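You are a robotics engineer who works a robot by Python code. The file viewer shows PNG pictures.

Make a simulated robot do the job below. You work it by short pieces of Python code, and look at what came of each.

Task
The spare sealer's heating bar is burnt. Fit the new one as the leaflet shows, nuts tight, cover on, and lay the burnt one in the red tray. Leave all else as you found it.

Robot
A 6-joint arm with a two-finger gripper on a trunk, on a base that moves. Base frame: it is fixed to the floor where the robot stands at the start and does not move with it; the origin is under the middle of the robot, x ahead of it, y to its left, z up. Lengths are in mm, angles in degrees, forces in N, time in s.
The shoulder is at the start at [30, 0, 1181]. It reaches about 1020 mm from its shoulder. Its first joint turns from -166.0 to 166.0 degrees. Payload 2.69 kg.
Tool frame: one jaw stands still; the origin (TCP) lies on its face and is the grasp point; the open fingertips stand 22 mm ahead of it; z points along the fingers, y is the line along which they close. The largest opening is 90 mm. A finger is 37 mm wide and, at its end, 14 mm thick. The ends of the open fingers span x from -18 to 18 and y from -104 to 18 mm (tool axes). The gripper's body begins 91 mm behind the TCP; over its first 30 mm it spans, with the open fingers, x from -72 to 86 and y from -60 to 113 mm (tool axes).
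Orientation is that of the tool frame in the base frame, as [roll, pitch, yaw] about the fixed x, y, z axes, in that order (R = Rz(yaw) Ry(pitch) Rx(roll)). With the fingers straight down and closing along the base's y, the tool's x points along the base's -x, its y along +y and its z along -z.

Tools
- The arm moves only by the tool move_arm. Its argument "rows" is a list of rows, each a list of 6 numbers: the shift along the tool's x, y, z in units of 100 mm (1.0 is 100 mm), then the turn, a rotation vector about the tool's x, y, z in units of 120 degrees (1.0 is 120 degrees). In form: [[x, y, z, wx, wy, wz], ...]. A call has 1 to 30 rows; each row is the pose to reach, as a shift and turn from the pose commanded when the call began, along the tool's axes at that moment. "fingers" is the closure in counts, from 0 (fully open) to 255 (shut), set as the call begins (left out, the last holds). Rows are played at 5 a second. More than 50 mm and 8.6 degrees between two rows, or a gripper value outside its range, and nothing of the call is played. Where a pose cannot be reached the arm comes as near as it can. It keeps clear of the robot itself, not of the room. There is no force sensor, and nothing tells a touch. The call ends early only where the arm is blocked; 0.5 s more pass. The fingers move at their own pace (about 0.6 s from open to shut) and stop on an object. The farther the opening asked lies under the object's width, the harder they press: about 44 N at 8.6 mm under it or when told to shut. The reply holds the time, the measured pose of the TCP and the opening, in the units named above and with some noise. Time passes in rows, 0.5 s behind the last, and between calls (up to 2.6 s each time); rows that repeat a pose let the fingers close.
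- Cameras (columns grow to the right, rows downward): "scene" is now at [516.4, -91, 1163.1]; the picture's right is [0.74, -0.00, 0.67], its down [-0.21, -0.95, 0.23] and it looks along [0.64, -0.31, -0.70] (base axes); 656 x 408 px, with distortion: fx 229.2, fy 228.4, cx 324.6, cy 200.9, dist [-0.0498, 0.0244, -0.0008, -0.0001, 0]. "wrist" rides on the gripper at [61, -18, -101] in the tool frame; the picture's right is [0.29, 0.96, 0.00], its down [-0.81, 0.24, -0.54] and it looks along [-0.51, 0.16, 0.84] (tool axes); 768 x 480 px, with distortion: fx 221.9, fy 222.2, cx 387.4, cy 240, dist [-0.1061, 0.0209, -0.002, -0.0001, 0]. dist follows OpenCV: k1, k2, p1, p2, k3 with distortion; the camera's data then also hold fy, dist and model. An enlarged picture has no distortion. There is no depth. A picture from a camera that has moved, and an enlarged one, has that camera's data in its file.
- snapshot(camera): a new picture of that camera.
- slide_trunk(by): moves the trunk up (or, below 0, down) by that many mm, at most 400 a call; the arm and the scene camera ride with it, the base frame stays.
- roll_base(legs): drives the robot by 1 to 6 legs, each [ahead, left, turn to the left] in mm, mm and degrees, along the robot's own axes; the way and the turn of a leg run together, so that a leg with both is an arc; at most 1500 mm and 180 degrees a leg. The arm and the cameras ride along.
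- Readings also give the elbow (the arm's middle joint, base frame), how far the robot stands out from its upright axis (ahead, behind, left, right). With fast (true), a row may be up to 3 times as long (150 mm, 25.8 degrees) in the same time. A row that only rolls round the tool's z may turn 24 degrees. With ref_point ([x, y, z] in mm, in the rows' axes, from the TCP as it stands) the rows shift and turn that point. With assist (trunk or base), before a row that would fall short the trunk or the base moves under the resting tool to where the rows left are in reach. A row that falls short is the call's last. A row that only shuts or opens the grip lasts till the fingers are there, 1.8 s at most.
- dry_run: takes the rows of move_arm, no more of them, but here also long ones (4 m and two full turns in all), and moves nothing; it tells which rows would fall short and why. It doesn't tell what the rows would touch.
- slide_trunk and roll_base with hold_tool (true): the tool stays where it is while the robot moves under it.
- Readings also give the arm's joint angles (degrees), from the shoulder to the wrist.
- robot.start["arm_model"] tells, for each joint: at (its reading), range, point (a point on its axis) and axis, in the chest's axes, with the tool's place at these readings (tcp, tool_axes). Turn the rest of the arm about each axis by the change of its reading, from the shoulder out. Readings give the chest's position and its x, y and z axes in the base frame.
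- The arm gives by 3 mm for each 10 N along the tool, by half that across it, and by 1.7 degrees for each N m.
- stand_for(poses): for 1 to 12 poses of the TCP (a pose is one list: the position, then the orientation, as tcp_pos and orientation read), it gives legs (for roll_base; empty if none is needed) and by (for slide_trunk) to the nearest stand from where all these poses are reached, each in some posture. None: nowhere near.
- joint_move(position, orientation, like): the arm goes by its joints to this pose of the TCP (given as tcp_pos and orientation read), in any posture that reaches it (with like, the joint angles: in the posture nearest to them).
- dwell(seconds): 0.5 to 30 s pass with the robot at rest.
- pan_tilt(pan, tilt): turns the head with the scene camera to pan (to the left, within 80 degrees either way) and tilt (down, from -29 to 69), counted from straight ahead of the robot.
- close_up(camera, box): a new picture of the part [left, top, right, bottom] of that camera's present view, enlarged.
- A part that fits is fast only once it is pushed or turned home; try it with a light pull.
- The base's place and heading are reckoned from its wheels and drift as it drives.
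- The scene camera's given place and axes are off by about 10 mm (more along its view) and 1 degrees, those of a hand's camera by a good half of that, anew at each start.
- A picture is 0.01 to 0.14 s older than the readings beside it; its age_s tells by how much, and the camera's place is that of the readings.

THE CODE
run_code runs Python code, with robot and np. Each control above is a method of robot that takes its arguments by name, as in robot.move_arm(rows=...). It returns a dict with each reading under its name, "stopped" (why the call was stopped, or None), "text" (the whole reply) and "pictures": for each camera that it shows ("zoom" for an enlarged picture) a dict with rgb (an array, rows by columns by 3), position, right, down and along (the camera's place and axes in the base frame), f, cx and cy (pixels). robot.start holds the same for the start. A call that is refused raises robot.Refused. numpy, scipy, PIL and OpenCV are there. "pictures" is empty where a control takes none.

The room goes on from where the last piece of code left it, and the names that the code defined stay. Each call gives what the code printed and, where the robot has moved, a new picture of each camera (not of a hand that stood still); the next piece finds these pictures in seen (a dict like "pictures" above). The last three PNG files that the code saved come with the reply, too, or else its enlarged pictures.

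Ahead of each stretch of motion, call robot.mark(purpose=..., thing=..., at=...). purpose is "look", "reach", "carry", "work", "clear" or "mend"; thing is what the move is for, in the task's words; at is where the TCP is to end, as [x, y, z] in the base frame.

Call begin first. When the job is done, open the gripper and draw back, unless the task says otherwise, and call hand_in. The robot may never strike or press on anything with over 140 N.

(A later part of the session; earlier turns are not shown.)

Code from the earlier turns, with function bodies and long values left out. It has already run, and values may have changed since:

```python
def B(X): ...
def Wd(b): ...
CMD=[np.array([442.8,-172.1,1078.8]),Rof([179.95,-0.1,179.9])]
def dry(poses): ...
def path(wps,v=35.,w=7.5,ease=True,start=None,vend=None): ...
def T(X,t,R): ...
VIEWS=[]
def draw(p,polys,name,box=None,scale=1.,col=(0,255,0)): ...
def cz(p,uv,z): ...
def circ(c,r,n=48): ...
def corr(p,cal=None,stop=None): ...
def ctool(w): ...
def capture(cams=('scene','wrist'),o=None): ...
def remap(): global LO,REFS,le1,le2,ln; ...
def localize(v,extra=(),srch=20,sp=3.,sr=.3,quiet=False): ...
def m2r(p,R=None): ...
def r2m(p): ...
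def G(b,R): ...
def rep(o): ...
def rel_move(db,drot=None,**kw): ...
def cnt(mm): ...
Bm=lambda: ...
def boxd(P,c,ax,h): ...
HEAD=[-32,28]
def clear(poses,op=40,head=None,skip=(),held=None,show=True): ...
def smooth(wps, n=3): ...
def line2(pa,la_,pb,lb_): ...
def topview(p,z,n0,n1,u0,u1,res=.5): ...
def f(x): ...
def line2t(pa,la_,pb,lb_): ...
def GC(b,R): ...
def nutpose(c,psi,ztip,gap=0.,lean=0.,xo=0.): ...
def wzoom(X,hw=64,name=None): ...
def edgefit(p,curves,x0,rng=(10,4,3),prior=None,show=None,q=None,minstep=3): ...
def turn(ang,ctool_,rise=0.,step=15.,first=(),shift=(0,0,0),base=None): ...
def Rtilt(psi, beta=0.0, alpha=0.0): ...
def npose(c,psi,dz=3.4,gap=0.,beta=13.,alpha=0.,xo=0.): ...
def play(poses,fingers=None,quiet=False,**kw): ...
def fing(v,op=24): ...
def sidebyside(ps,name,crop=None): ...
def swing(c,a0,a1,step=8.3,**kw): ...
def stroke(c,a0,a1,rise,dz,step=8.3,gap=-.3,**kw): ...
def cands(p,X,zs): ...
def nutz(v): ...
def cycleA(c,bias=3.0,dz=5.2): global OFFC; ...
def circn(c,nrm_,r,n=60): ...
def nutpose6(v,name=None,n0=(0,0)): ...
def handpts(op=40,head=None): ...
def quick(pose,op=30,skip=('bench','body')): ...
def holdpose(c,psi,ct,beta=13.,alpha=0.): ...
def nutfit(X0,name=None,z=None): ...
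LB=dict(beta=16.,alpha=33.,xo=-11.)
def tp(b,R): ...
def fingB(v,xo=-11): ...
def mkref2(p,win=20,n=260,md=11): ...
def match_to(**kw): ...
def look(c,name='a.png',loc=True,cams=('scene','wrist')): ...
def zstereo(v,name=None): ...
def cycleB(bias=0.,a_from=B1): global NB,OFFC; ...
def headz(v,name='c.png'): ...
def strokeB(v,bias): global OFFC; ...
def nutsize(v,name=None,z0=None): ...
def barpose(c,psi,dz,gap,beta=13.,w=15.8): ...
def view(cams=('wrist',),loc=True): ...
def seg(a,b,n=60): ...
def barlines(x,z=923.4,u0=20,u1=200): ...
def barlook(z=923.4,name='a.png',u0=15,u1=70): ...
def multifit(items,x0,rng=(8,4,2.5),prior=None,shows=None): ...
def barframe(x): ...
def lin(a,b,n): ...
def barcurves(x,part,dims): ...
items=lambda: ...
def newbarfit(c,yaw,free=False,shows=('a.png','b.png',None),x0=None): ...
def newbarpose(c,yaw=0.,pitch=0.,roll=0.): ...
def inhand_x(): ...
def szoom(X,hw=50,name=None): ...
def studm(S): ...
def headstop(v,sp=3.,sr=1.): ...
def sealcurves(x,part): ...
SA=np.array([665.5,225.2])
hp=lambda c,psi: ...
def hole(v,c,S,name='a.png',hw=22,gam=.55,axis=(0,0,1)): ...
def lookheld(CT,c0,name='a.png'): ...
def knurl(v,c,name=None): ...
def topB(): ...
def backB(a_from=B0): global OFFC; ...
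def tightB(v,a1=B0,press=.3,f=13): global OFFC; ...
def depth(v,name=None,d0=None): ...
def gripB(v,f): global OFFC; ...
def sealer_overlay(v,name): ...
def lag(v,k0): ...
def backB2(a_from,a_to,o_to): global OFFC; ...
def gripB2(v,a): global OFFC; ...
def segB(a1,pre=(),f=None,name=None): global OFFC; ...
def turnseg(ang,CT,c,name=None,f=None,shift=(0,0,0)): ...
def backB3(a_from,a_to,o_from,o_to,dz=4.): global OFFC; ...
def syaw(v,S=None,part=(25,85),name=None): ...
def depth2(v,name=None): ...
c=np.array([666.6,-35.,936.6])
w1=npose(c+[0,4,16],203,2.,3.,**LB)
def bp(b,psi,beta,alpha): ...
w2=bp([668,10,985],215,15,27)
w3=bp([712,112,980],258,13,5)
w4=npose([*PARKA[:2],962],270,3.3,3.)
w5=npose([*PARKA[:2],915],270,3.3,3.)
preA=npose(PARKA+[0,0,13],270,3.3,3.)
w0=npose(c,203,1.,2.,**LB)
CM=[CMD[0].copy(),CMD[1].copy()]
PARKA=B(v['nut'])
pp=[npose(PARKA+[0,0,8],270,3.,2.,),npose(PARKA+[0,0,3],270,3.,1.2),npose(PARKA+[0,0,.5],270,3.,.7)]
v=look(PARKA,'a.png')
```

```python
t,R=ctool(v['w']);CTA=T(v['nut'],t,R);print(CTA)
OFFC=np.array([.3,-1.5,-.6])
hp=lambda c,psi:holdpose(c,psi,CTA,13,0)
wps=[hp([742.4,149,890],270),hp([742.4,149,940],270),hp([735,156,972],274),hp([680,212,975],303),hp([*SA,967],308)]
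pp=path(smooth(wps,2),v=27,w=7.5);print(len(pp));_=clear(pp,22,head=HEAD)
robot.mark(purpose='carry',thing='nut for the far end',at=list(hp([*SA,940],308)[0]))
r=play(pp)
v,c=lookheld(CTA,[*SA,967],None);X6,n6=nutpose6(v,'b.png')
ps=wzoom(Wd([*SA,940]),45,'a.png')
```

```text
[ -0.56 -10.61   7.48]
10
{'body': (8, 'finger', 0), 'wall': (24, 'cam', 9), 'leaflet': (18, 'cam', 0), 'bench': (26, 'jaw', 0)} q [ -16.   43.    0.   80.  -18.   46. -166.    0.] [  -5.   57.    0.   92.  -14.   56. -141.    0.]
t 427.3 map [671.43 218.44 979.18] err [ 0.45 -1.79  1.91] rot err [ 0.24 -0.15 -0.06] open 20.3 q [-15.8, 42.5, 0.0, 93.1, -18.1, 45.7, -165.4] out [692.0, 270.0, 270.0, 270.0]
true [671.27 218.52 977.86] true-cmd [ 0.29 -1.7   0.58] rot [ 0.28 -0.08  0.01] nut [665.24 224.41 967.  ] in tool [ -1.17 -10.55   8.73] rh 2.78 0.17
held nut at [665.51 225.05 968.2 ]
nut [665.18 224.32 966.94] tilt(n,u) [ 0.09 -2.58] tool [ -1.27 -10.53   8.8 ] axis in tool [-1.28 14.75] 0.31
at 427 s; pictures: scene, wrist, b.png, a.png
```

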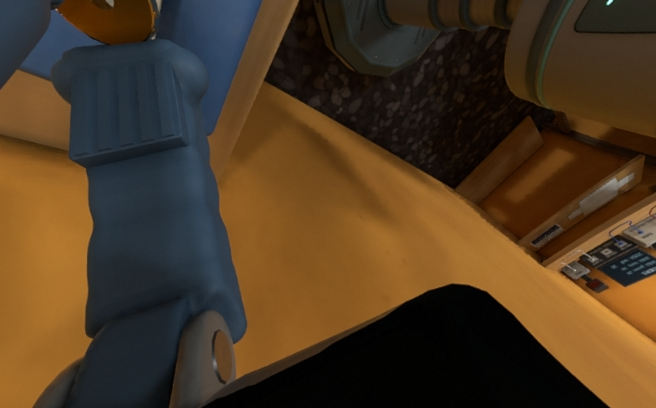

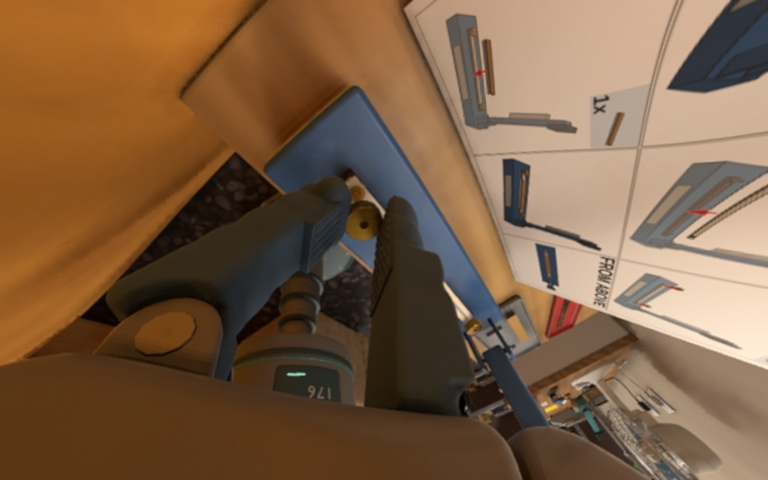

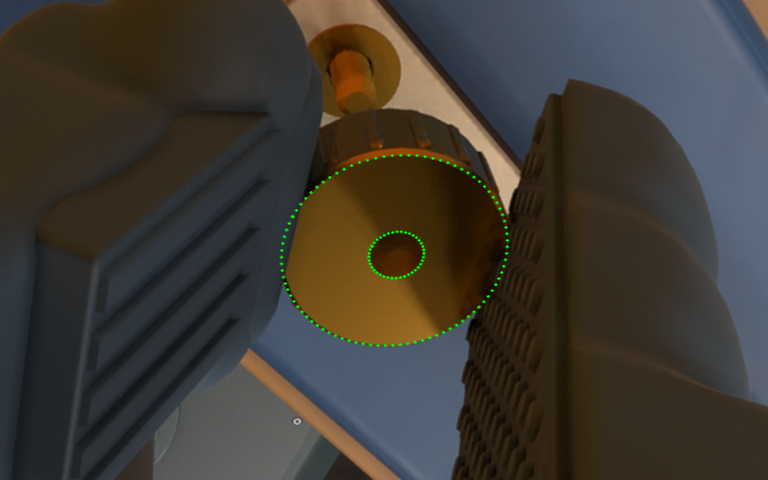

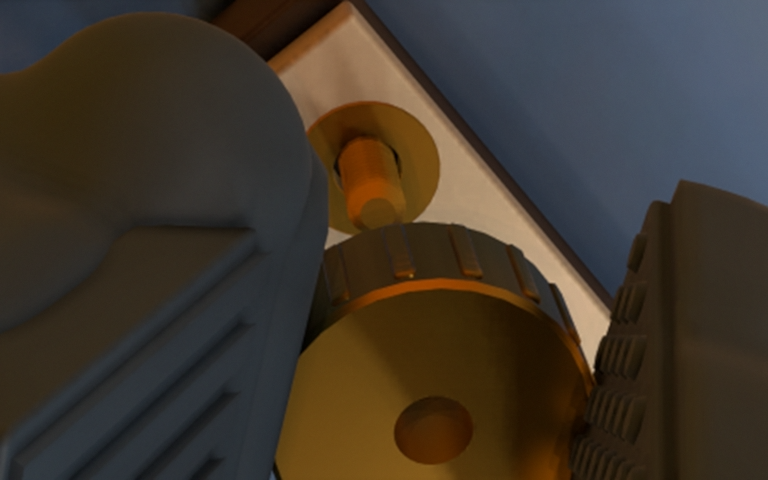

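```python
print('tip',cz(ps,(377.5,213.5),933.9))
xa,e,n=edgefit(ps,lambda x:[circ([x[0],x[1],923.6],6.4,80)],Wd([*SA,0])[:2],rng=(14,8,4),show='a.png');print('eyelet A',B([*xa,923.4]),e,n)
xt,e,n=edgefit(ps,lambda x:[circ([x[0],x[1],933.9],1.5,40)],Wd(cz(ps,(377.5,213.5),933.9))[:2],rng=(4,3));print('tip fit',B([*xt,933.9]),e,n)
draw(ps,[circ([*xt,933.9],1.5),circ([*xt,932.9],2.45),circ([*xt,923.6],2.45),(circ(Wd(c),2.8),(255,0,0)),(circ(Wd(c),11.5),(255,0,0)),(circ(Wd(c)-[0,0,.5],12),(255,0,0)),(circ(Wd(c)-[0,0,7.5],12),(255,255,0))],'b.png',[250,60,620,480],2)
def tiltfit(v,X0,name=None):
    def cv(x):
        nn=np.array([x[3],x[4],1.]);nn/=np.linalg.norm(nn);q=corr(v['z']);C=circn(x[:3]-nn*x[5],nn,12.,120);d=(C-(x[:3]-nn*x[5]));tow=q['position']-x[:3];tow-=nn*(tow@nn);tow/=np.linalg.norm(tow)
        return [circn(x[:3],nn,2.8,40),circn(x[:3],nn,11.5,90)]
    x,e,n=edgefit(v['z'],cv,[*X0,0,0,7.5],rng=(5,3,2),show=name,prior=[5,5,.3,.2,.2,.01]);nn=np.array([x[3],x[4],1]);t,R=ctool(v['w'])
    print(B(x[:3]),'tilt',np.degrees(B(nn)[:2]).round(1),'in tool',np.degrees((R.T@nn)[:2]).round(1),round(e,2))
for w in VIEWS[-4:-1]: tiltfit(w,w['nut'])
tiltfit(v,Wd(c))
for w in VIEWS:
    if w['name'] in ('18','19','23','24','26','27',18,19,23,24,26,27): tiltfit(w,w['nut'])
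```

```text
tip [665.41 225.86 933.9 ]
eyelet A [665.13 225.35 923.4 ] 0.24157476077803286 64
tip fit [665.4  225.86 933.9 ] 0.26060942640038537 40
[740.51 149.15 862.84] tilt [ 0.4 -0.3] in tool [ 0.8 13.2] 0.38
[743.28 150.39 867.9 ] tilt [-3.8 -2.4] in tool [-3.4 15.2] 0.56
[742.37 148.88 866.59] tilt [-2.4 -2.9] in tool [-2.1 15.8] 0.45
[665.28 224.49 967.24] tilt [ 0.1 -2.9] in tool [-1.5 15. ] 0.41
[667.04 226.67 937.82] tilt [-0.8 -0.6] in tool [-0.7 12.3] 0.22
[668.53 226.16 937.21] tilt [-0.1  0.6] in tool [ 0.6 12.6] 0.28
[668.35 226.55 938.49] tilt [-0.2 -0.1] in tool [-0.2 12.8] 0.23
[668.6  226.2  939.45] tilt [ 0.5 -0.5] in tool [ 0.3 13.6] 0.36
[668.3  226.67 939.38] tilt [-0.1 -0.3] in tool [-0.2 12.9] 0.24
[668.28 225.8  939.42] tilt [0.7 0.1] in tool [ 0.7 13. ] 0.36
at 427 s; pictures: a.png, b.png
```

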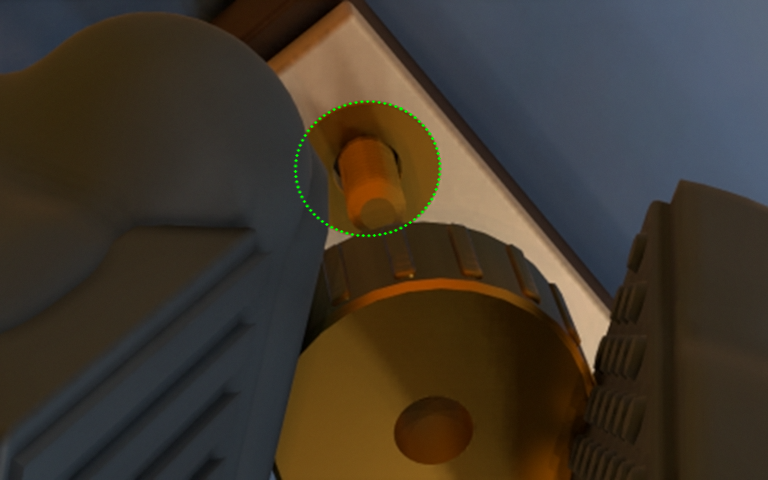

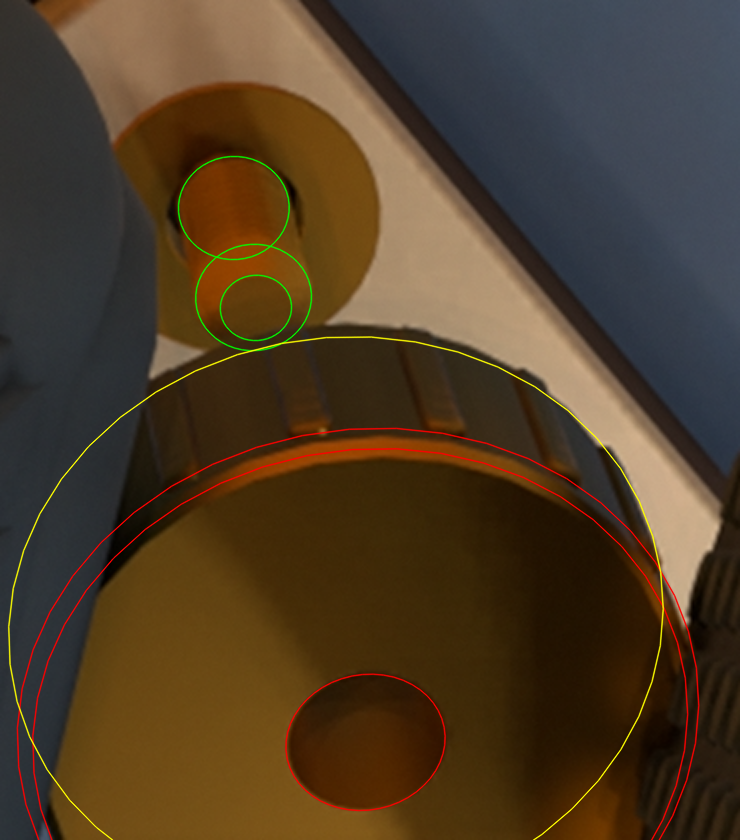

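```python
SA=np.array([665.4,225.75]);OFFC=np.array([.3,-1.6,-.2])
hpA=lambda c,psi,k=1.:holdpose(c,psi,CTA,13+1.7*k,-1.2*k)
pp=[hpA([*SA,939],a) for a in np.linspace(306,-20,42)]
_=clear(pp,22,head=HEAD)
pp=[hpA([*SA,939],a,0) for a in np.linspace(306,-20,42)]
_=clear(pp,22,head=HEAD)
for a in range(306,-21,-20):
    print(a,clear([hpA([*SA,939],a)],22,head=HEAD,show=False)[0]['wall'],end=';')
print(dry([hpA([*SA,950],306),hpA([*SA,939],306)]))
```

```text
{'body': (27, 'jaw', 41), 'wall': (19, 'cam', 41)} q [ -17.   41.    0.   80.  -24.   21. -161.    0.] [ -7.  52.   0. 103.  24.  63. 169.   0.]
{'body': (28, 'jaw', 41), 'wall': (23, 'cam', 41)} q [ -16.   41.    0.   81.  -20.   24. -163.    0.] [ -7.  51.   0. 102.  21.  60. 165.   0.]
306 (19, 'cam', 0);286 (26, 'wrist', 0);266 (26, 'wrist', 0);246 (29, 'body', 0);226 (41, 'body', 0);206 (60, 'wrist', 0);186 (58, 'head', 0);166 (51, 'head', 0);146 (46, 'head', 0);126 (46, 'head', 0);106 (49, 'head', 0);86 (51, 'head', 0);66 (51, 'head', 0);46 (54, 'head', 0);26 (53, 'cam', 0);6 (36, 'cam', 0);-14 (22, 'cam', 0);every row is in reach
at 427 s; pictures: scene, wrist
```

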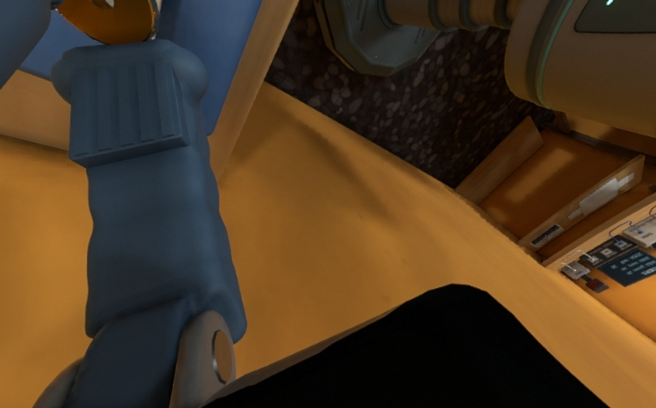

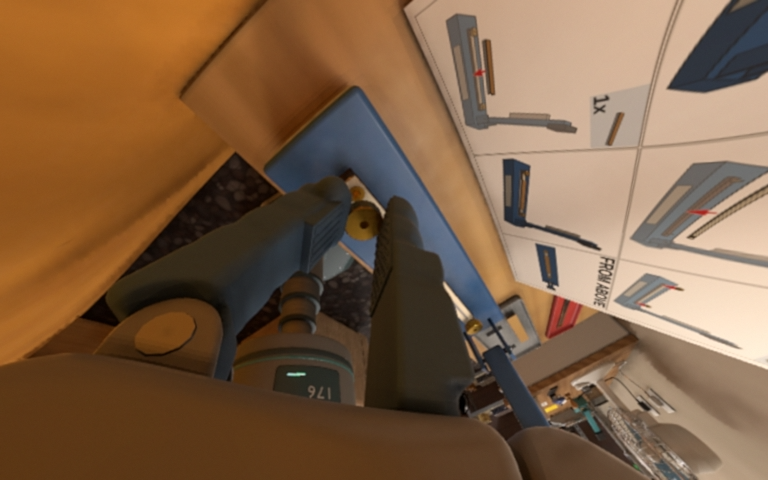

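```python
r=play(path([hpA([*SA,949.5],307)],v=9))
v,c=lookheld(CTA,[*SA,949.5],None);tiltfit(v,Wd(c),'a.png')
# where the sealer is in this same picture
def farend(v,name=None):
    F=lambda x,P:np.array([Wd([x[0]+a*np.cos(.006)-b*np.sin(.006),x[1]+a*np.sin(.006)+b*np.cos(.006),z]) for a,b,z in P])
    return F
ps=wzoom(Wd([*SA,930]),80,'b.png')
```

```text
t 427.9 map [671.44 220.08 962.08] err [ 0.69 -1.05  2.47] rot err [ 0.16 -0.22  0.24] open 20.3 q [-16.5, 44.9, 0.0, 91.7, -20.3, 46.7, -162.4] out [695.0, 270.0, 270.0, 270.0]
true [671.11 219.92 961.7 ] true-cmd [ 0.36 -1.21  2.08] rot [ 0.17 -0.24  0.16] nut [664.87 224.75 949.5 ] in tool [ -1.86 -10.48   9.89] rh 2.83 0.17
held nut at [665.49 226.15 951.78]
[665.5  225.97 951.59] tilt [ 0.  -1.6] in tool [-1.9 15.8] 0.32
at 428 s; pictures: scene, wrist, a.png, b.png
```

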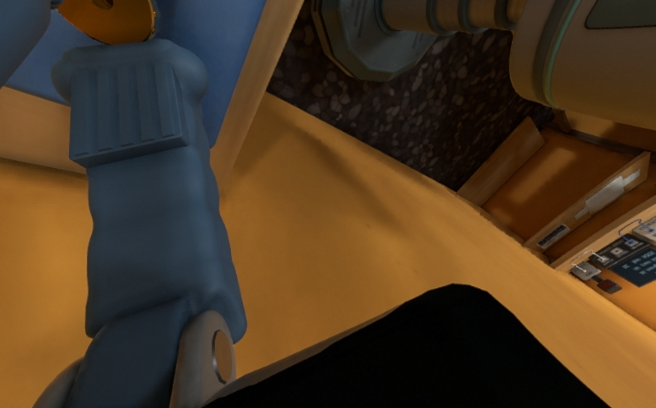

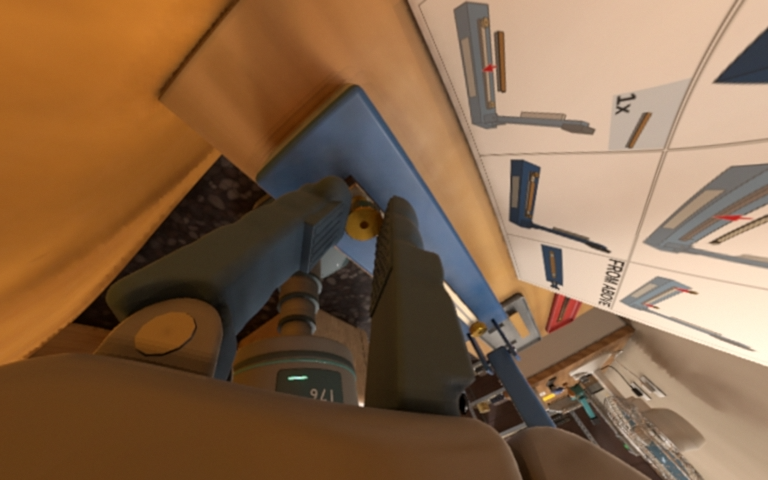

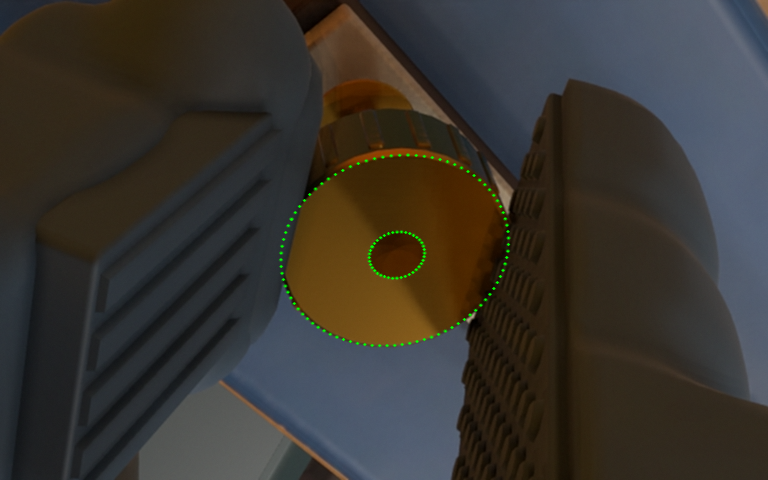

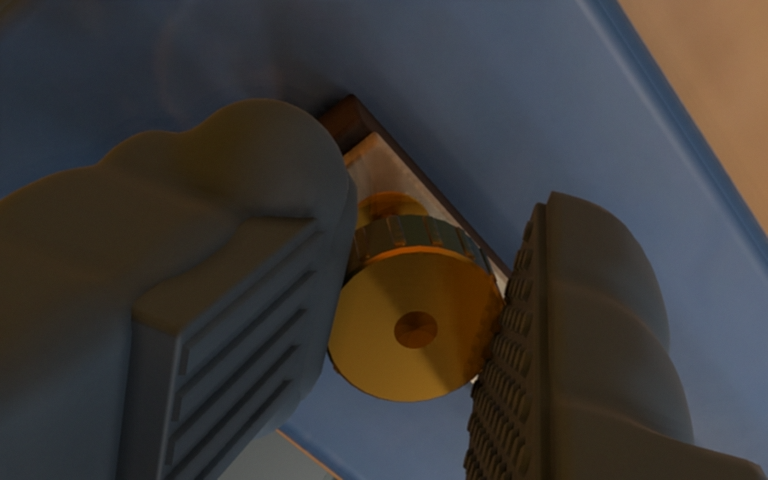

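```python
d=np.array([-.1,-.55,0])
r=play([rel_move(d+[0,0,z]) for z in (-2,-4.2,-6.2,-8)])
v,c=lookheld(CTA,[*SA,943.8],None);tiltfit(v,Wd(c),'a.png')
```

```text
t 429.1 map [672.67 220.75 954.08] err [2.03 0.17 2.47] rot err [ 0.3  -0.24  0.24] open 20.3 q [-16.5, 45.8, 0.0, 91.4, -20.4, 46.0, -162.2] out [697.0, 270.0, 270.0, 270.0]
true [672.14 221.92 953.6 ] true-cmd [1.49 1.34 1.98] rot [ 0.3  -0.26  0.13] nut [666.62 228.23 943.8 ] in tool [ -0.46 -10.57   7.38] rh 2.74 0.12
held nut at [666.52 228.18 943.69]
[666.55 228.02 943.53] tilt [-0.8 -2.5] in tool [-3.  15.9] 0.35
at 429 s; pictures: scene, wrist, a.png
```

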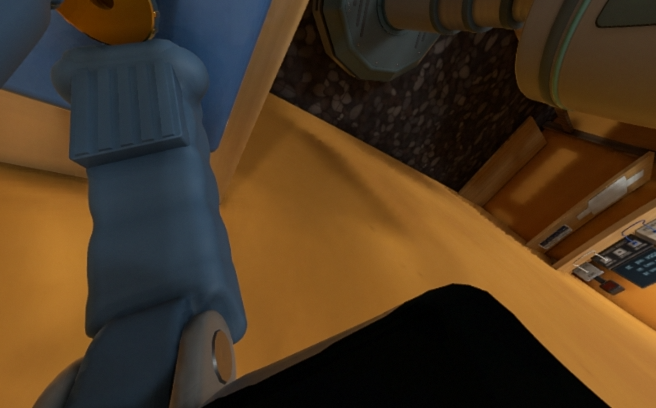

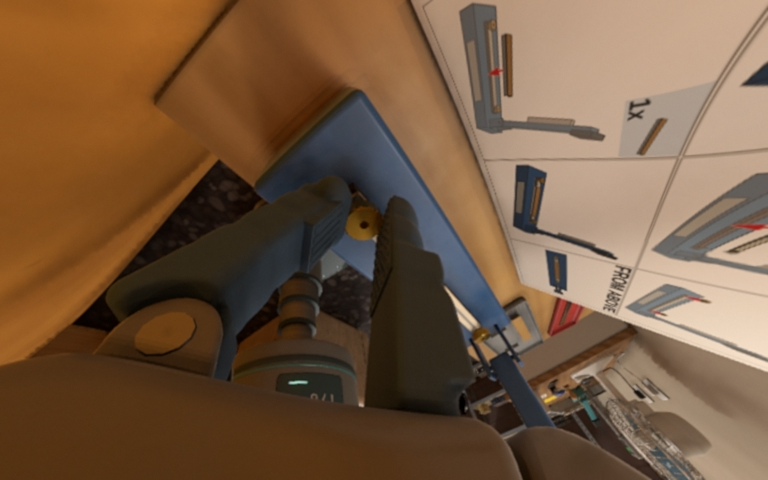

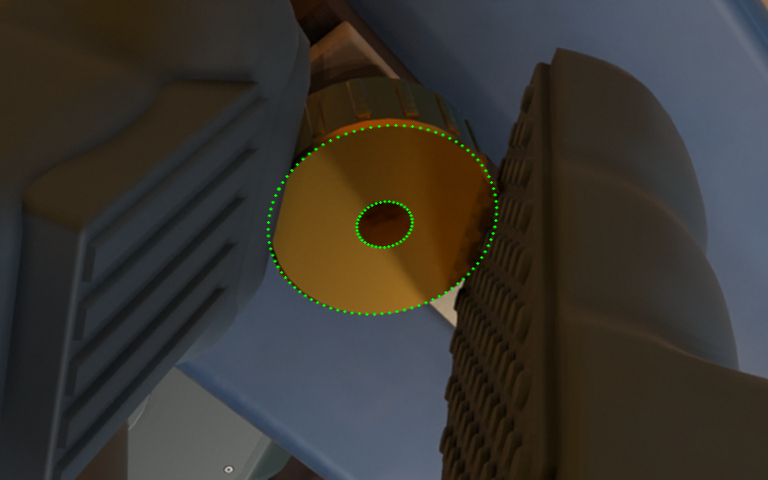

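```python
def endfit(v,name=None):
    L=lambda p,q:np.array([Wd(np.array(p)*(1-s)+np.array(q)*s) for s in np.linspace(0,1,40)])
    cv=lambda x:[L((x[0]-38,x[1]+51.5,908.),(x[0]+35,x[1]+52,908.)),L((x[0]+45,x[1]+42,908.),(x[0]+45+.006*140,x[1]-100,908.))]
    x,e,n=edgefit(v['w'],cv,SA,rng=(12,7,4),show=name);return x.round(2),round(e,2),n
for w in VIEWS[-3:]: print(w['name'],endfit(w))
endfit(v,'a.png')
ps=wzoom(Wd([*SA,930]),50,'b.png')
ya=.006;F=lambda a,b,z:Wd([SA[0]+a*np.cos(ya)-b*np.sin(ya),SA[1]+a*np.sin(ya)+b*np.cos(ya),z])
draw(ps,[np.array([F(7.8,-40,923.4),F(7.8,12,923.4),F(-7.8,12,923.4)]),np.array([F(7,-40,908.6),F(7,14,908.6),F(-7,14,908.6)])],'b.png')
draw(VIEWS[-2]['z'],[np.array([F(7.8,-40,923.4),F(7.8,12,923.4),F(-7.8,12,923.4)]),np.array([F(7,-40,908.6),F(7,14,908.6),F(-7,14,908.6)])],'c.png')
```

```text
144 (array([666.6 , 225.82]), 0.19, 80)
145 (array([666.6 , 225.78]), 0.23, 80)
146 (array([666.62, 225.78]), 0.25, 80)
at 429 s; pictures: b.png, c.png
```

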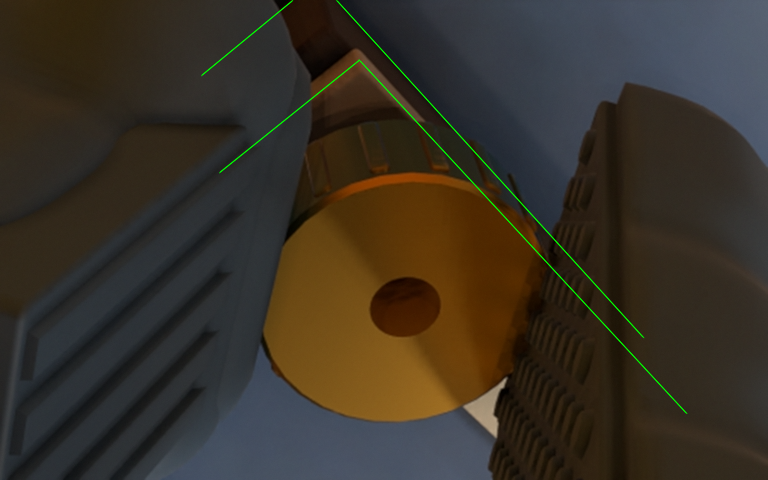

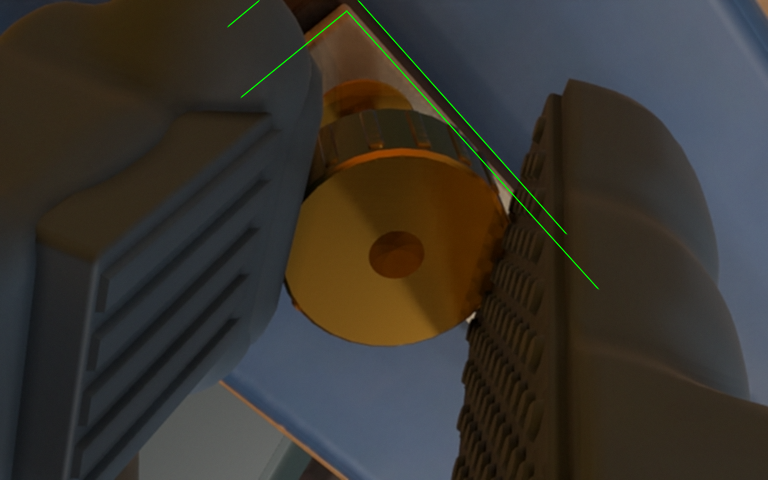

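```python
d=np.r_[SA-c[:2],0]*.9
r=play([rel_move(d*.6+[0,0,-.3]),rel_move(d+[0,0,-1.]),rel_move(d+[0,0,-1.6])])
v,c=lookheld(CTA,[*SA,942],None);tiltfit(v,Wd(c),'a.png');print(endfit(v))
```

```text
t 429.8 map [672.67 220.75 954.08] err [3.03 2.35 4.07] rot err [ 0.56 -0.42  0.14] open 20.3 q [-16.5, 45.6, 0.0, 91.9, -20.5, 45.5, -161.9] out [696.0, 270.0, 270.0, 270.0]
true [672.06 221.86 953.6 ] true-cmd [2.42 3.47 3.59] rot [ 0.51 -0.48  0.09] nut [666.02 227.1  942.  ] in tool [ -1.55 -10.49   9.28] rh 2.79 0.08
held nut at [666.48 228.16 943.7 ]
[666.5  228.   943.58] tilt [-0.9 -2.5] in tool [-2.7 15.8] 0.29
(array([666.61, 225.78]), 0.24, 80)
at 430 s; pictures: scene, wrist, a.png
```

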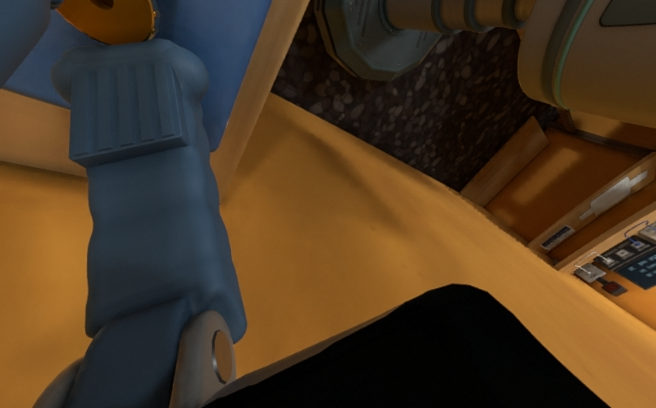

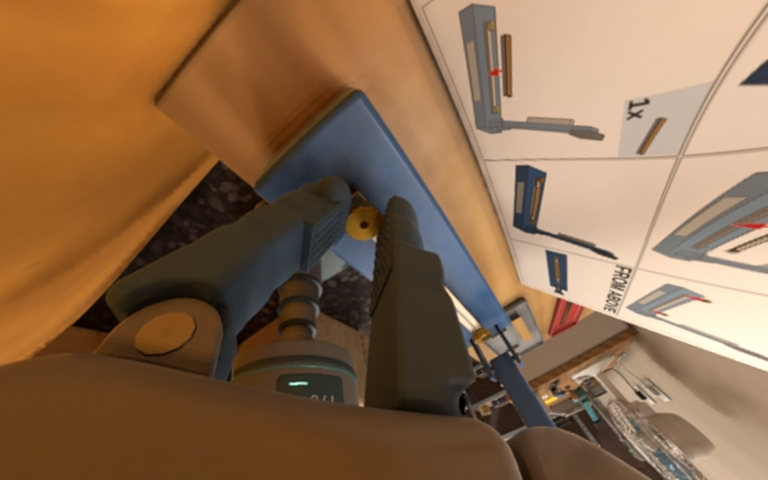

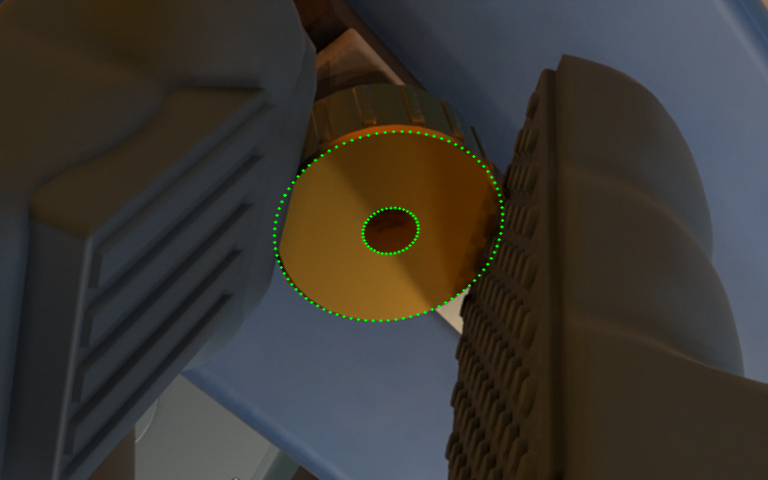

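```python
def facer(w,name=None,r0=11.2):
    X=w['nut'];p=w['z'];q=corr(p)
    x,e,n=edgefit(p,lambda x:[circ([x[0],x[1],X[2]],x[2],120)],[X[0],X[1],r0],rng=(3,2,1.5),show=name)
    xh,e2,n2=edgefit(p,lambda x:[circ([x[0],x[1],X[2]],x[2],60)],[X[0],X[1],2.8],rng=(3,2,1.5))
    t,R=ctool(w['w']);return B(X).round(1),'face r',round(x[2],2),round(e,2),'off',(x[:2]-xh[:2]).round(2),'hole r',round(xh[2],2),'dist',round(np.linalg.norm(X-q['position']),1)
for w in VIEWS:
    if str(w['name']) in ('15','18','19','23','26','141','142','143','144','145','146','147'): print(w['name'],*facer(w))
a_=[w for w in VIEWS if str(w['name'])=='19'][0]
def pair(w,X):
    p=dict(w['z']);p['rgb']=(np.asarray(p['rgb']).astype(np.float32)/255)**.6*255
    return p,[circ(X,2.8),circ(X,11.4)]
p,cv=pair(a_,a_['nut']);draw(p,cv,'a.png',[240,70,560,380],2.2)
t,R=ctool(v['w']);p,cv=pair(v,t+R@CTA);draw(p,cv,'b.png',[240,70,560,380],2.2)
```

```text
15 [667.4 225.6 936.9] face r 11.56 0.35 off [-0.02 -0.17] hole r 2.83 dist 133.5
18 [667.7 225.5 936.9] face r 11.52 0.22 off [-0.05  0.24] hole r 2.59 dist 132.3
19 [667.7 225.5 936.9] face r 11.37 0.6 off [0.19 0.15] hole r 2.38 dist 132.4
23 [667.5 225.8 938.1] face r 11.33 0.6 off [0.09 0.15] hole r 2.43 dist 130.6
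26 [667.4 225.7 938.5] face r 11.3 0.72 off [-0.15  0.27] hole r 2.55 dist 131.5
141 [742.3 149.9 866.5] face r 11.18 0.24 off [-0.02  0.02] hole r 2.83 dist 143.9
142 [742.6 150.1 866.5] face r 11.16 0.26 off [-0.02  0.01] hole r 2.82 dist 133.3
143 [742.3 148.9 866.5] face r 11.14 0.47 off [ 0.   -0.09] hole r 2.77 dist 131.7
144 [665.2 224.4 967. ] face r 11.25 0.31 off [-0.06 -0.03] hole r 2.77 dist 133.1
145 [664.9 224.8 949.5] face r 11.53 0.37 off [-0.09 -0.01] hole r 2.83 dist 134.5
146 [666.6 228.2 943.8] face r 11.15 0.46 off [ 0.   -0.06] hole r 2.75 dist 131.6
147 [666.  227.1 942. ] face r 11.34 0.33 off [-0.01 -0.06] hole r 2.79 dist 133.8
at 430 s; pictures: a.png, b.png
```

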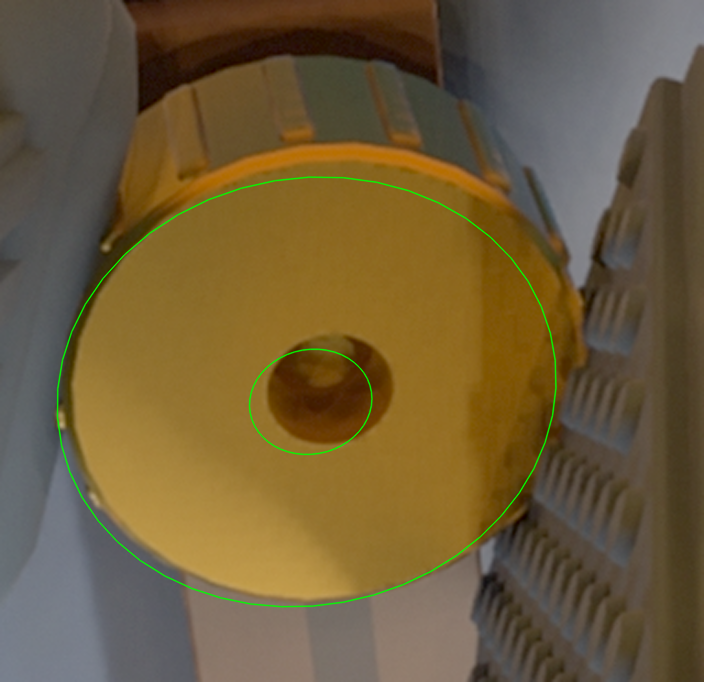

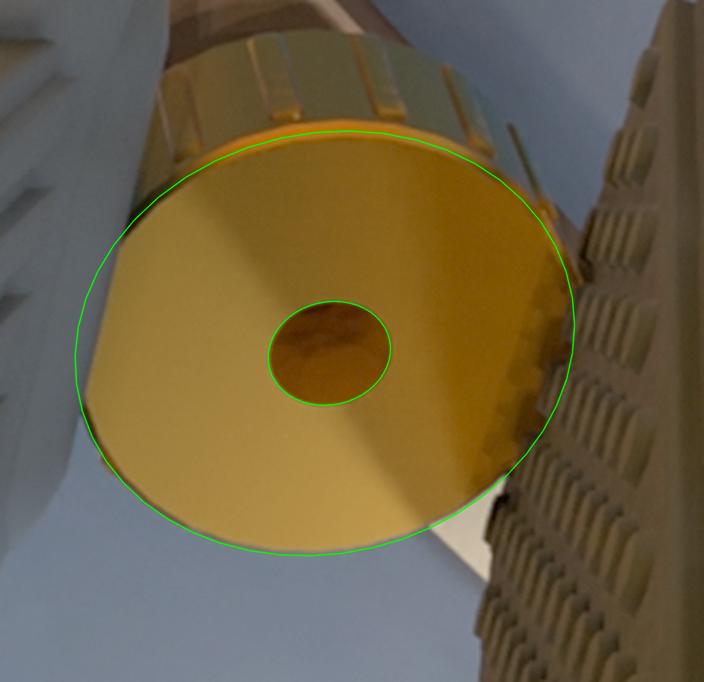

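```python
t,R=ctool(v['w']);o=corr(v['z'])['position'];d=v['nut']-o;X=o+d*(940.05-o[2])/d[2];print(B(X));CTA=T(X,t,R);print(CTA)
cA=np.array([665.45,225.85,940.0]);TA=[0]
def offA(a):  # the arm's usual miss, by hand heading
    return np.array([np.interp(a,[-20,140,308],[.7,.7,.4]),np.interp(a,[-20,140,308],[-1.7,-1.4,-1.4]),np.interp(a,[-20,140,308],[-.5,-.5,.2])])
A=[307,303]+list(np.linspace(303,-16,40)[1:])+[-19];pp=[]
for a in A:
    OFFC=offA(a);s=(307-a)/360;pp.append(hpA(cA-[0,0,.9+.8*s],a,max(0,min(.7,1-(307-a)/25))))
print(B(pp[0][0]-CMD[0]),len(pp));_=clear(pp,22,head=HEAD)
robot.mark(purpose='work',thing='nut at the far end',at=list(pp[-1][0]))
r=play(pp[:20]);v=look(cA-[0,0,.3],'a.png');fing(v);print(facer(v))
```

```text
[665.45 225.93 940.05]
[ -2.7  -10.42  11.32]
[2.13 4.75 2.38] 42
{'body': (30, 'jaw', 0), 'wall': (18, 'cam', 0)} q [ -16.   41.    0.   81.  -20.   24. -163.    0.] [ -7.  51.   0. 102.  21.  61. 164.   0.]
t 434.3 map [657.6  226.46 952.99] err [ 0.86 -1.45  0.41] rot err [ 0.16 -0.06 -0.13] open 20.3 q [-7.6, 47.3, 0.0, 88.0, 13.7, 52.5, -43.3] out [695.0, 270.0, 270.0, 270.0]
true [657.13 226.53 953.41] true-cmd [ 0.39 -1.38  0.84] rot [ 0.25 -0.15 -0.08] nut [665.21 225.98 939.7 ] in tool [ -2.75 -10.48  11.67] rh 2.84 0.19
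tip [652.67 228.66 931.97] bulb [684.93 214.05 938.7 ] gap -1.25
(array([665.2, 226. , 939.7]), 'face r', np.float64(11.54), 0.43, 'off', array([0.13, 0.01]), 'hole r', np.float64(2.84), 'dist', np.float64(136.4))
at 434 s; pictures: scene, wrist, a.png
```

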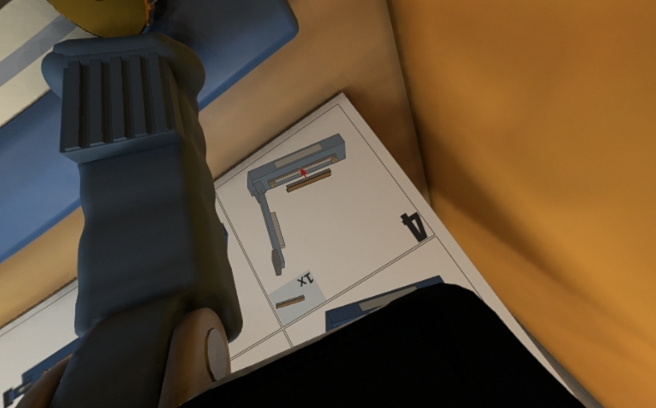

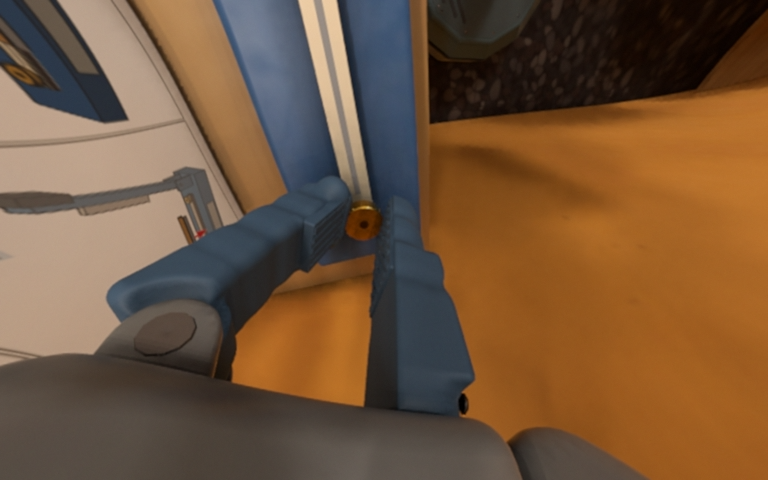

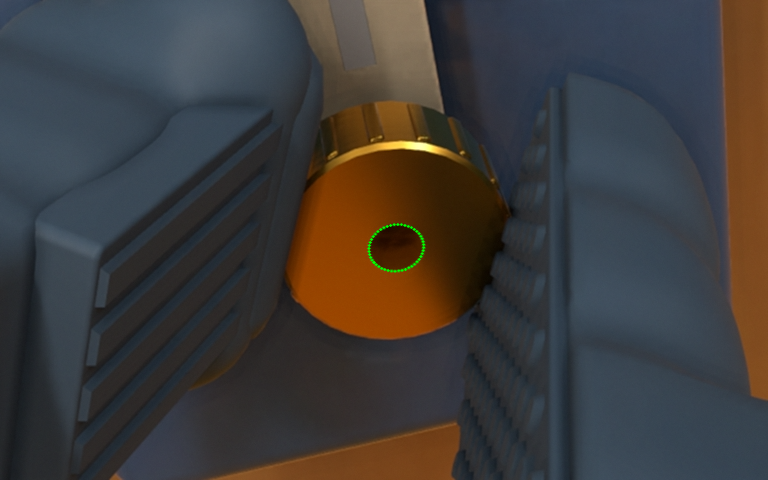

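```python
r=play(pp[20:]);TA[0]=326
def topA(): return max(936.7,940.0-.8*TA[0]/360)
v=look(np.r_[cA[:2],topA()],'a.png');fing(v);print(facer(v))
def backA(a_from,a_to=306,dz=4.6):
    global OFFC
    c=np.r_[cA[:2],topA()]
    robot.mark(purpose='reach',thing='nut at the far end',at=list(npose(c,a_to)[0]))
    r=play([rel_move([0,0,.3])]*2,fingers=cnt(26),quiet=True)
    OFFC=offA(a_from);pp=[npose(c,a_from+1,2.,1.8),npose(c,a_from+6,2.,3.2)]
    for a in np.linspace(a_from+6,a_to-9,int(np.ceil((a_to-15-a_from)/8.3))+1)[1:]:
        OFFC=offA(a);pp.append(npose(c,a,2.,3.2))
    OFFC=offA(a_to);pp+=[npose(c,a_to-2.5,dz-1,2.),npose(c,a_to,dz,.8)]
    r=play(pp,fingers=cnt(33),quiet=True)
    if r['stopped']: return None
    v=look(c,'b.png');fing(v);print('open',r['opening'],facer(v));return v
v=backA(-19)
```

```text
t 439.1 map [673.58 225.32 953.38] err [ 0.76 -2.3   1.13] rot err [-0.02 -0.29  0.24] open 20.3 q [-15.6, 42.6, 0.0, 98.2, -20.7, 33.6, 165.0] out [691.0, 270.0, 270.0, 270.0]
true [673.35 226.08 953.27] true-cmd [ 0.53 -1.54  1.02] rot [ 0.   -0.33  0.24] nut [665.43 225.88 939.28] in tool [ -2.76 -10.46  11.9 ] rh 2.83 0.02
tip [678.16 224.49 931.86] bulb [644.59 235.89 938.37] gap -1.25
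(array([665.4, 225.9, 939.3]), 'face r', np.float64(11.55), 0.21, 'off', array([-0.01, -0.02]), 'hole r', np.float64(2.84), 'dist', np.float64(136.6))
true [671.06 217.37 950.48] true-cmd [-0.17 -1.37  1.27] rot [ 0.06 -0.44 -0.11] nut [665.45 225.94 939.28] in tool [  0.4  -12.52   8.58] rh 2.84 0.16
tip [674.12 213.39 929.07] bulb [653.31 242.07 935.64] gap 0.8
open 32.5 (array([665.5, 225.9, 939.3]), 'face r', np.float64(11.57), 0.34, 'off', array([-0.06, -0.04]), 'hole r', np.float64(2.84), 'dist', np.float64(132.2))
at 450 s; pictures: scene, wrist, a.png, b.png
```

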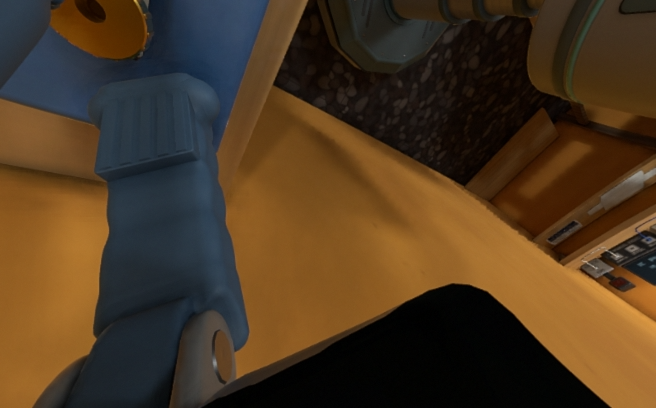

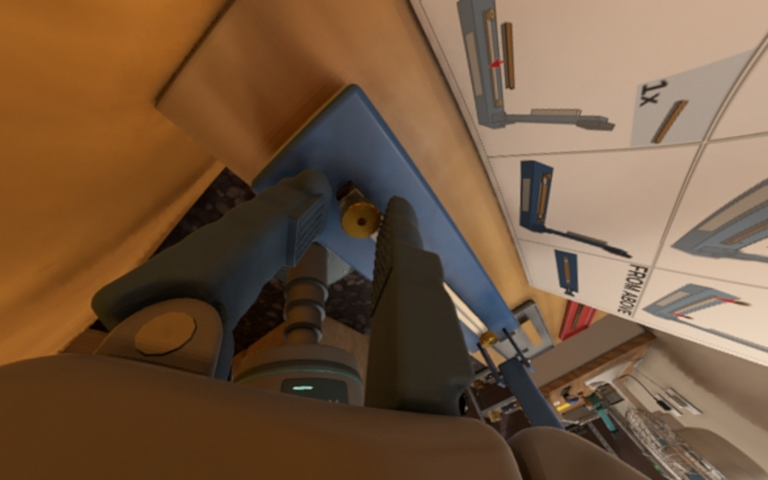

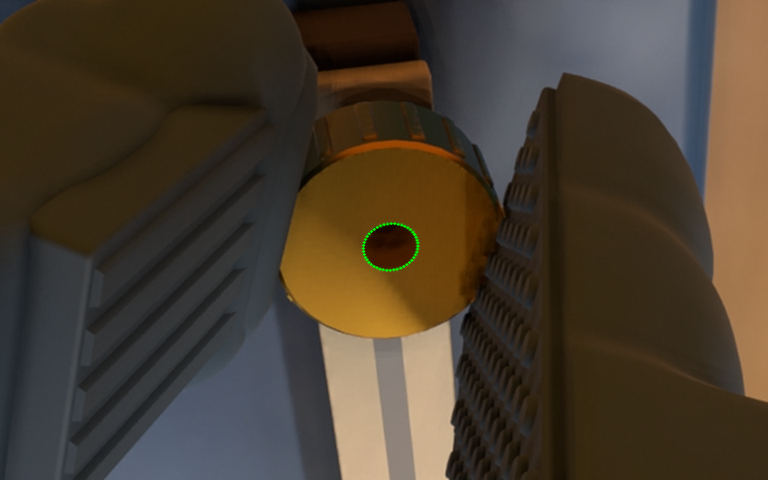

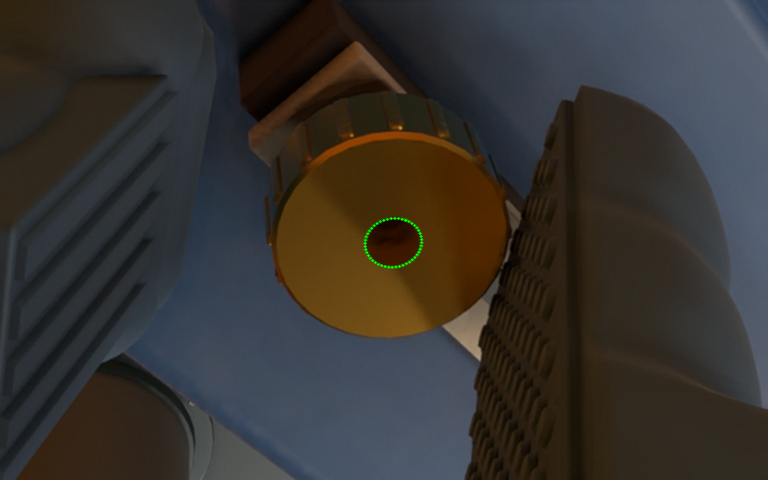

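```python
def zray(v):
    o=corr(v['z'])['position'];d=v['nut']-o;S=Wd([*cA[:2],0]);k=((S-o)[:2]@d[:2])/(d[:2]@d[:2]);return round((o+k*d)[2],2)
def tightA(v,a0=306,a1=-19,dz=4.6,f=13,press=.3):
    global OFFC
    t,R=ctool(v['w']);x=T(v['nut'],t,R);off=B(t-r2m(CMD[0]));c=B(v['nut'])
    if abs(x[0])>3 or not -15.5<x[1]<-11 or not 4<x[2]<10.2: print('check',x);return None
    robot.mark(purpose='work',thing='nut at the far end',at=list(npose(c,a1)[0]))
    e=.6*(off-offA(a0));OFFC=offA(a0)+e;p1=npose(c,a0,dz,-.4);pp=[p1,p1,p1]
    A=[a0-4]+list(np.linspace(a0-4,a1+3,int(np.ceil((a0-a1-7)/8.3))+1)[1:])+[a1]
    for a in A:
        s=(a0-a)/360;OFFC=offA(a)+e*max(0,1-s*4);pp.append(npose(c-[0,0,press+.8*s],a,dz,-1.))
    r=play(pp,fingers=cnt(f),quiet=True)
    if r['stopped'] or r['opening']<19: print('open',r['opening']);return None
    TA[0]+=a0-a1
    v=look(np.r_[cA[:2],topA()],'a.png');fing(v);print('open',r['opening'],'turned',TA[0],'z by ray',zray(v),'expected',round(topA(),2));return v
v=tightA(v)
if v is not None:
    v=backA(-19);print('z by ray',zray(v))
    v=tightA(v)
```

```text
true [673.41 223.58 949.58] true-cmd [ 0.46 -1.24  0.69] rot [ 0.2  -0.01  0.13] nut [665.53 225.86 938.55] in tool [ -0.42 -10.45   8.91] rh 2.84 0.07
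tip [678.09 222.05 928.14] bulb [644.58 233.48 934.88] gap -1.28
open 21.1 turned 651 z by ray 938.54 expected 938.55
true [671.51 216.85 948.67] true-cmd [ 0.28 -1.89  0.17] rot [ 0.09 -0.21 -0.18] nut [665.49 225.91 938.55] in tool [  0.38 -12.87   7.4 ] rh 2.84 0.15
tip [674.48 212.88 927.23] bulb [653.73 241.58 933.91] gap 1.15
open 33.2 (array([665.5, 225.9, 938.6]), 'face r', np.float64(11.58), 0.35, 'off', array([-0.06, -0.06]), 'hole r', np.float64(2.84), 'dist', np.float64(131.1))
z by ray 938.44
true [673.44 223.76 949.09] true-cmd [ 0.46 -1.03  0.93] rot [ 0.33 -0.07  0.28] nut [665.55 225.87 937.83] in tool [ -0.6  -10.46   9.15] rh 2.83 0.15
tip [678.15 222.29 927.65] bulb [644.6  233.62 934.39] gap -1.26
open 20.9 turned 976 z by ray 937.82 expected 937.83
at 479 s; pictures: scene, wrist, b.png, a.png
```

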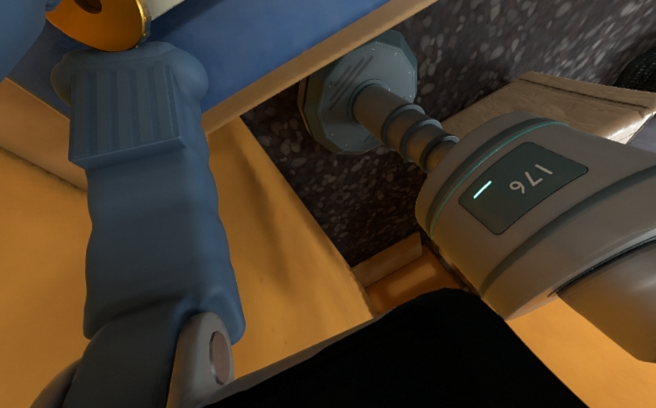

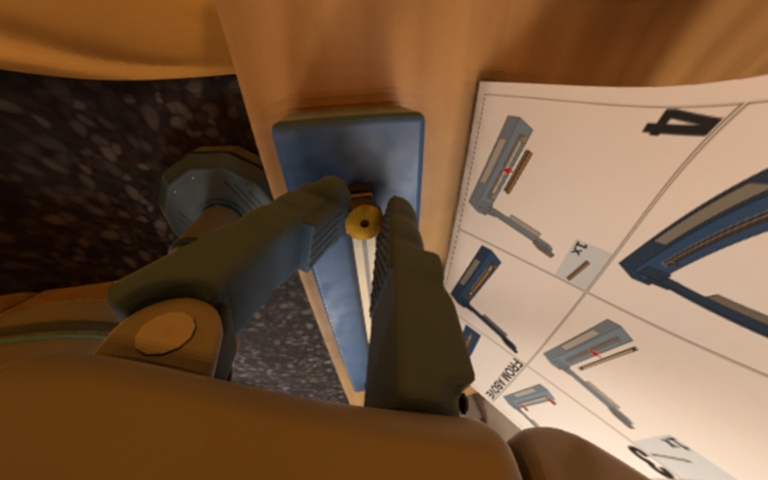

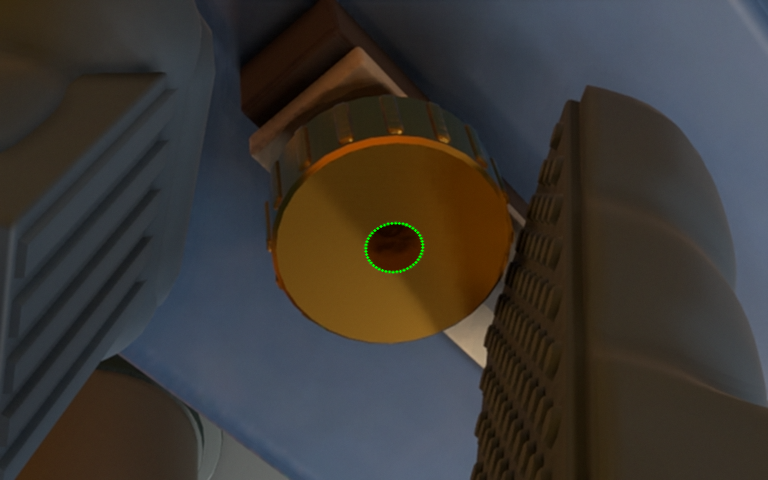

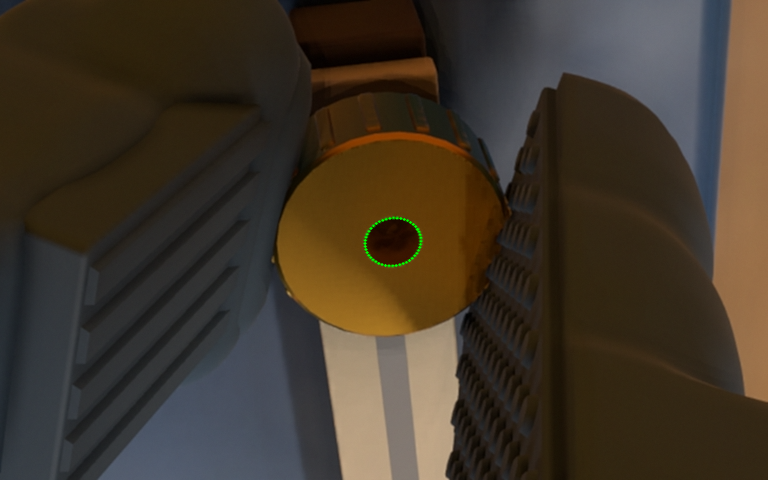

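```python
v=backA(-19,dz=4.4);print('z by ray',zray(v))
v=tightA(v,306,100,dz=4.6,f=12)
k0=knurl(v,B(v['nut']),'c.png');print(k0)
```

```text
true [672.42 216.83 948.26] true-cmd [ 1.22 -1.95  0.29] rot [ 0.   -0.23  0.02] nut [665.55 225.92 937.83] in tool [ -0.25 -13.47   7.57] rh 2.83 0.19
tip [675.42 212.83 926.84] bulb [654.56 241.47 933.46] gap 1.75
open 33.2 (array([665.5, 225.9, 937.8]), 'face r', np.float64(11.58), 0.44, 'off', array([-0.04, -0.06]), 'hole r', np.float64(2.83), 'dist', np.float64(131.6))
z by ray 937.65
true [663.53 234.9  948.34] true-cmd [ 0.18 -1.03  0.64] rot [ 0.05  0.12 -0.16] nut [665.66 226.9  937.37] in tool [ -0.75 -10.51   8.82] rh 2.84 0.22
tip [662.64 239.79 926.91] bulb [668.71 204.89 933.58] gap -1.21
open 21.2 turned 1182 z by ray 938.59 expected 937.37
(np.float64(10.1), np.float64(0.3), 8.3)
at 495 s; pictures: scene, wrist, b.png, a.png, c.png
```

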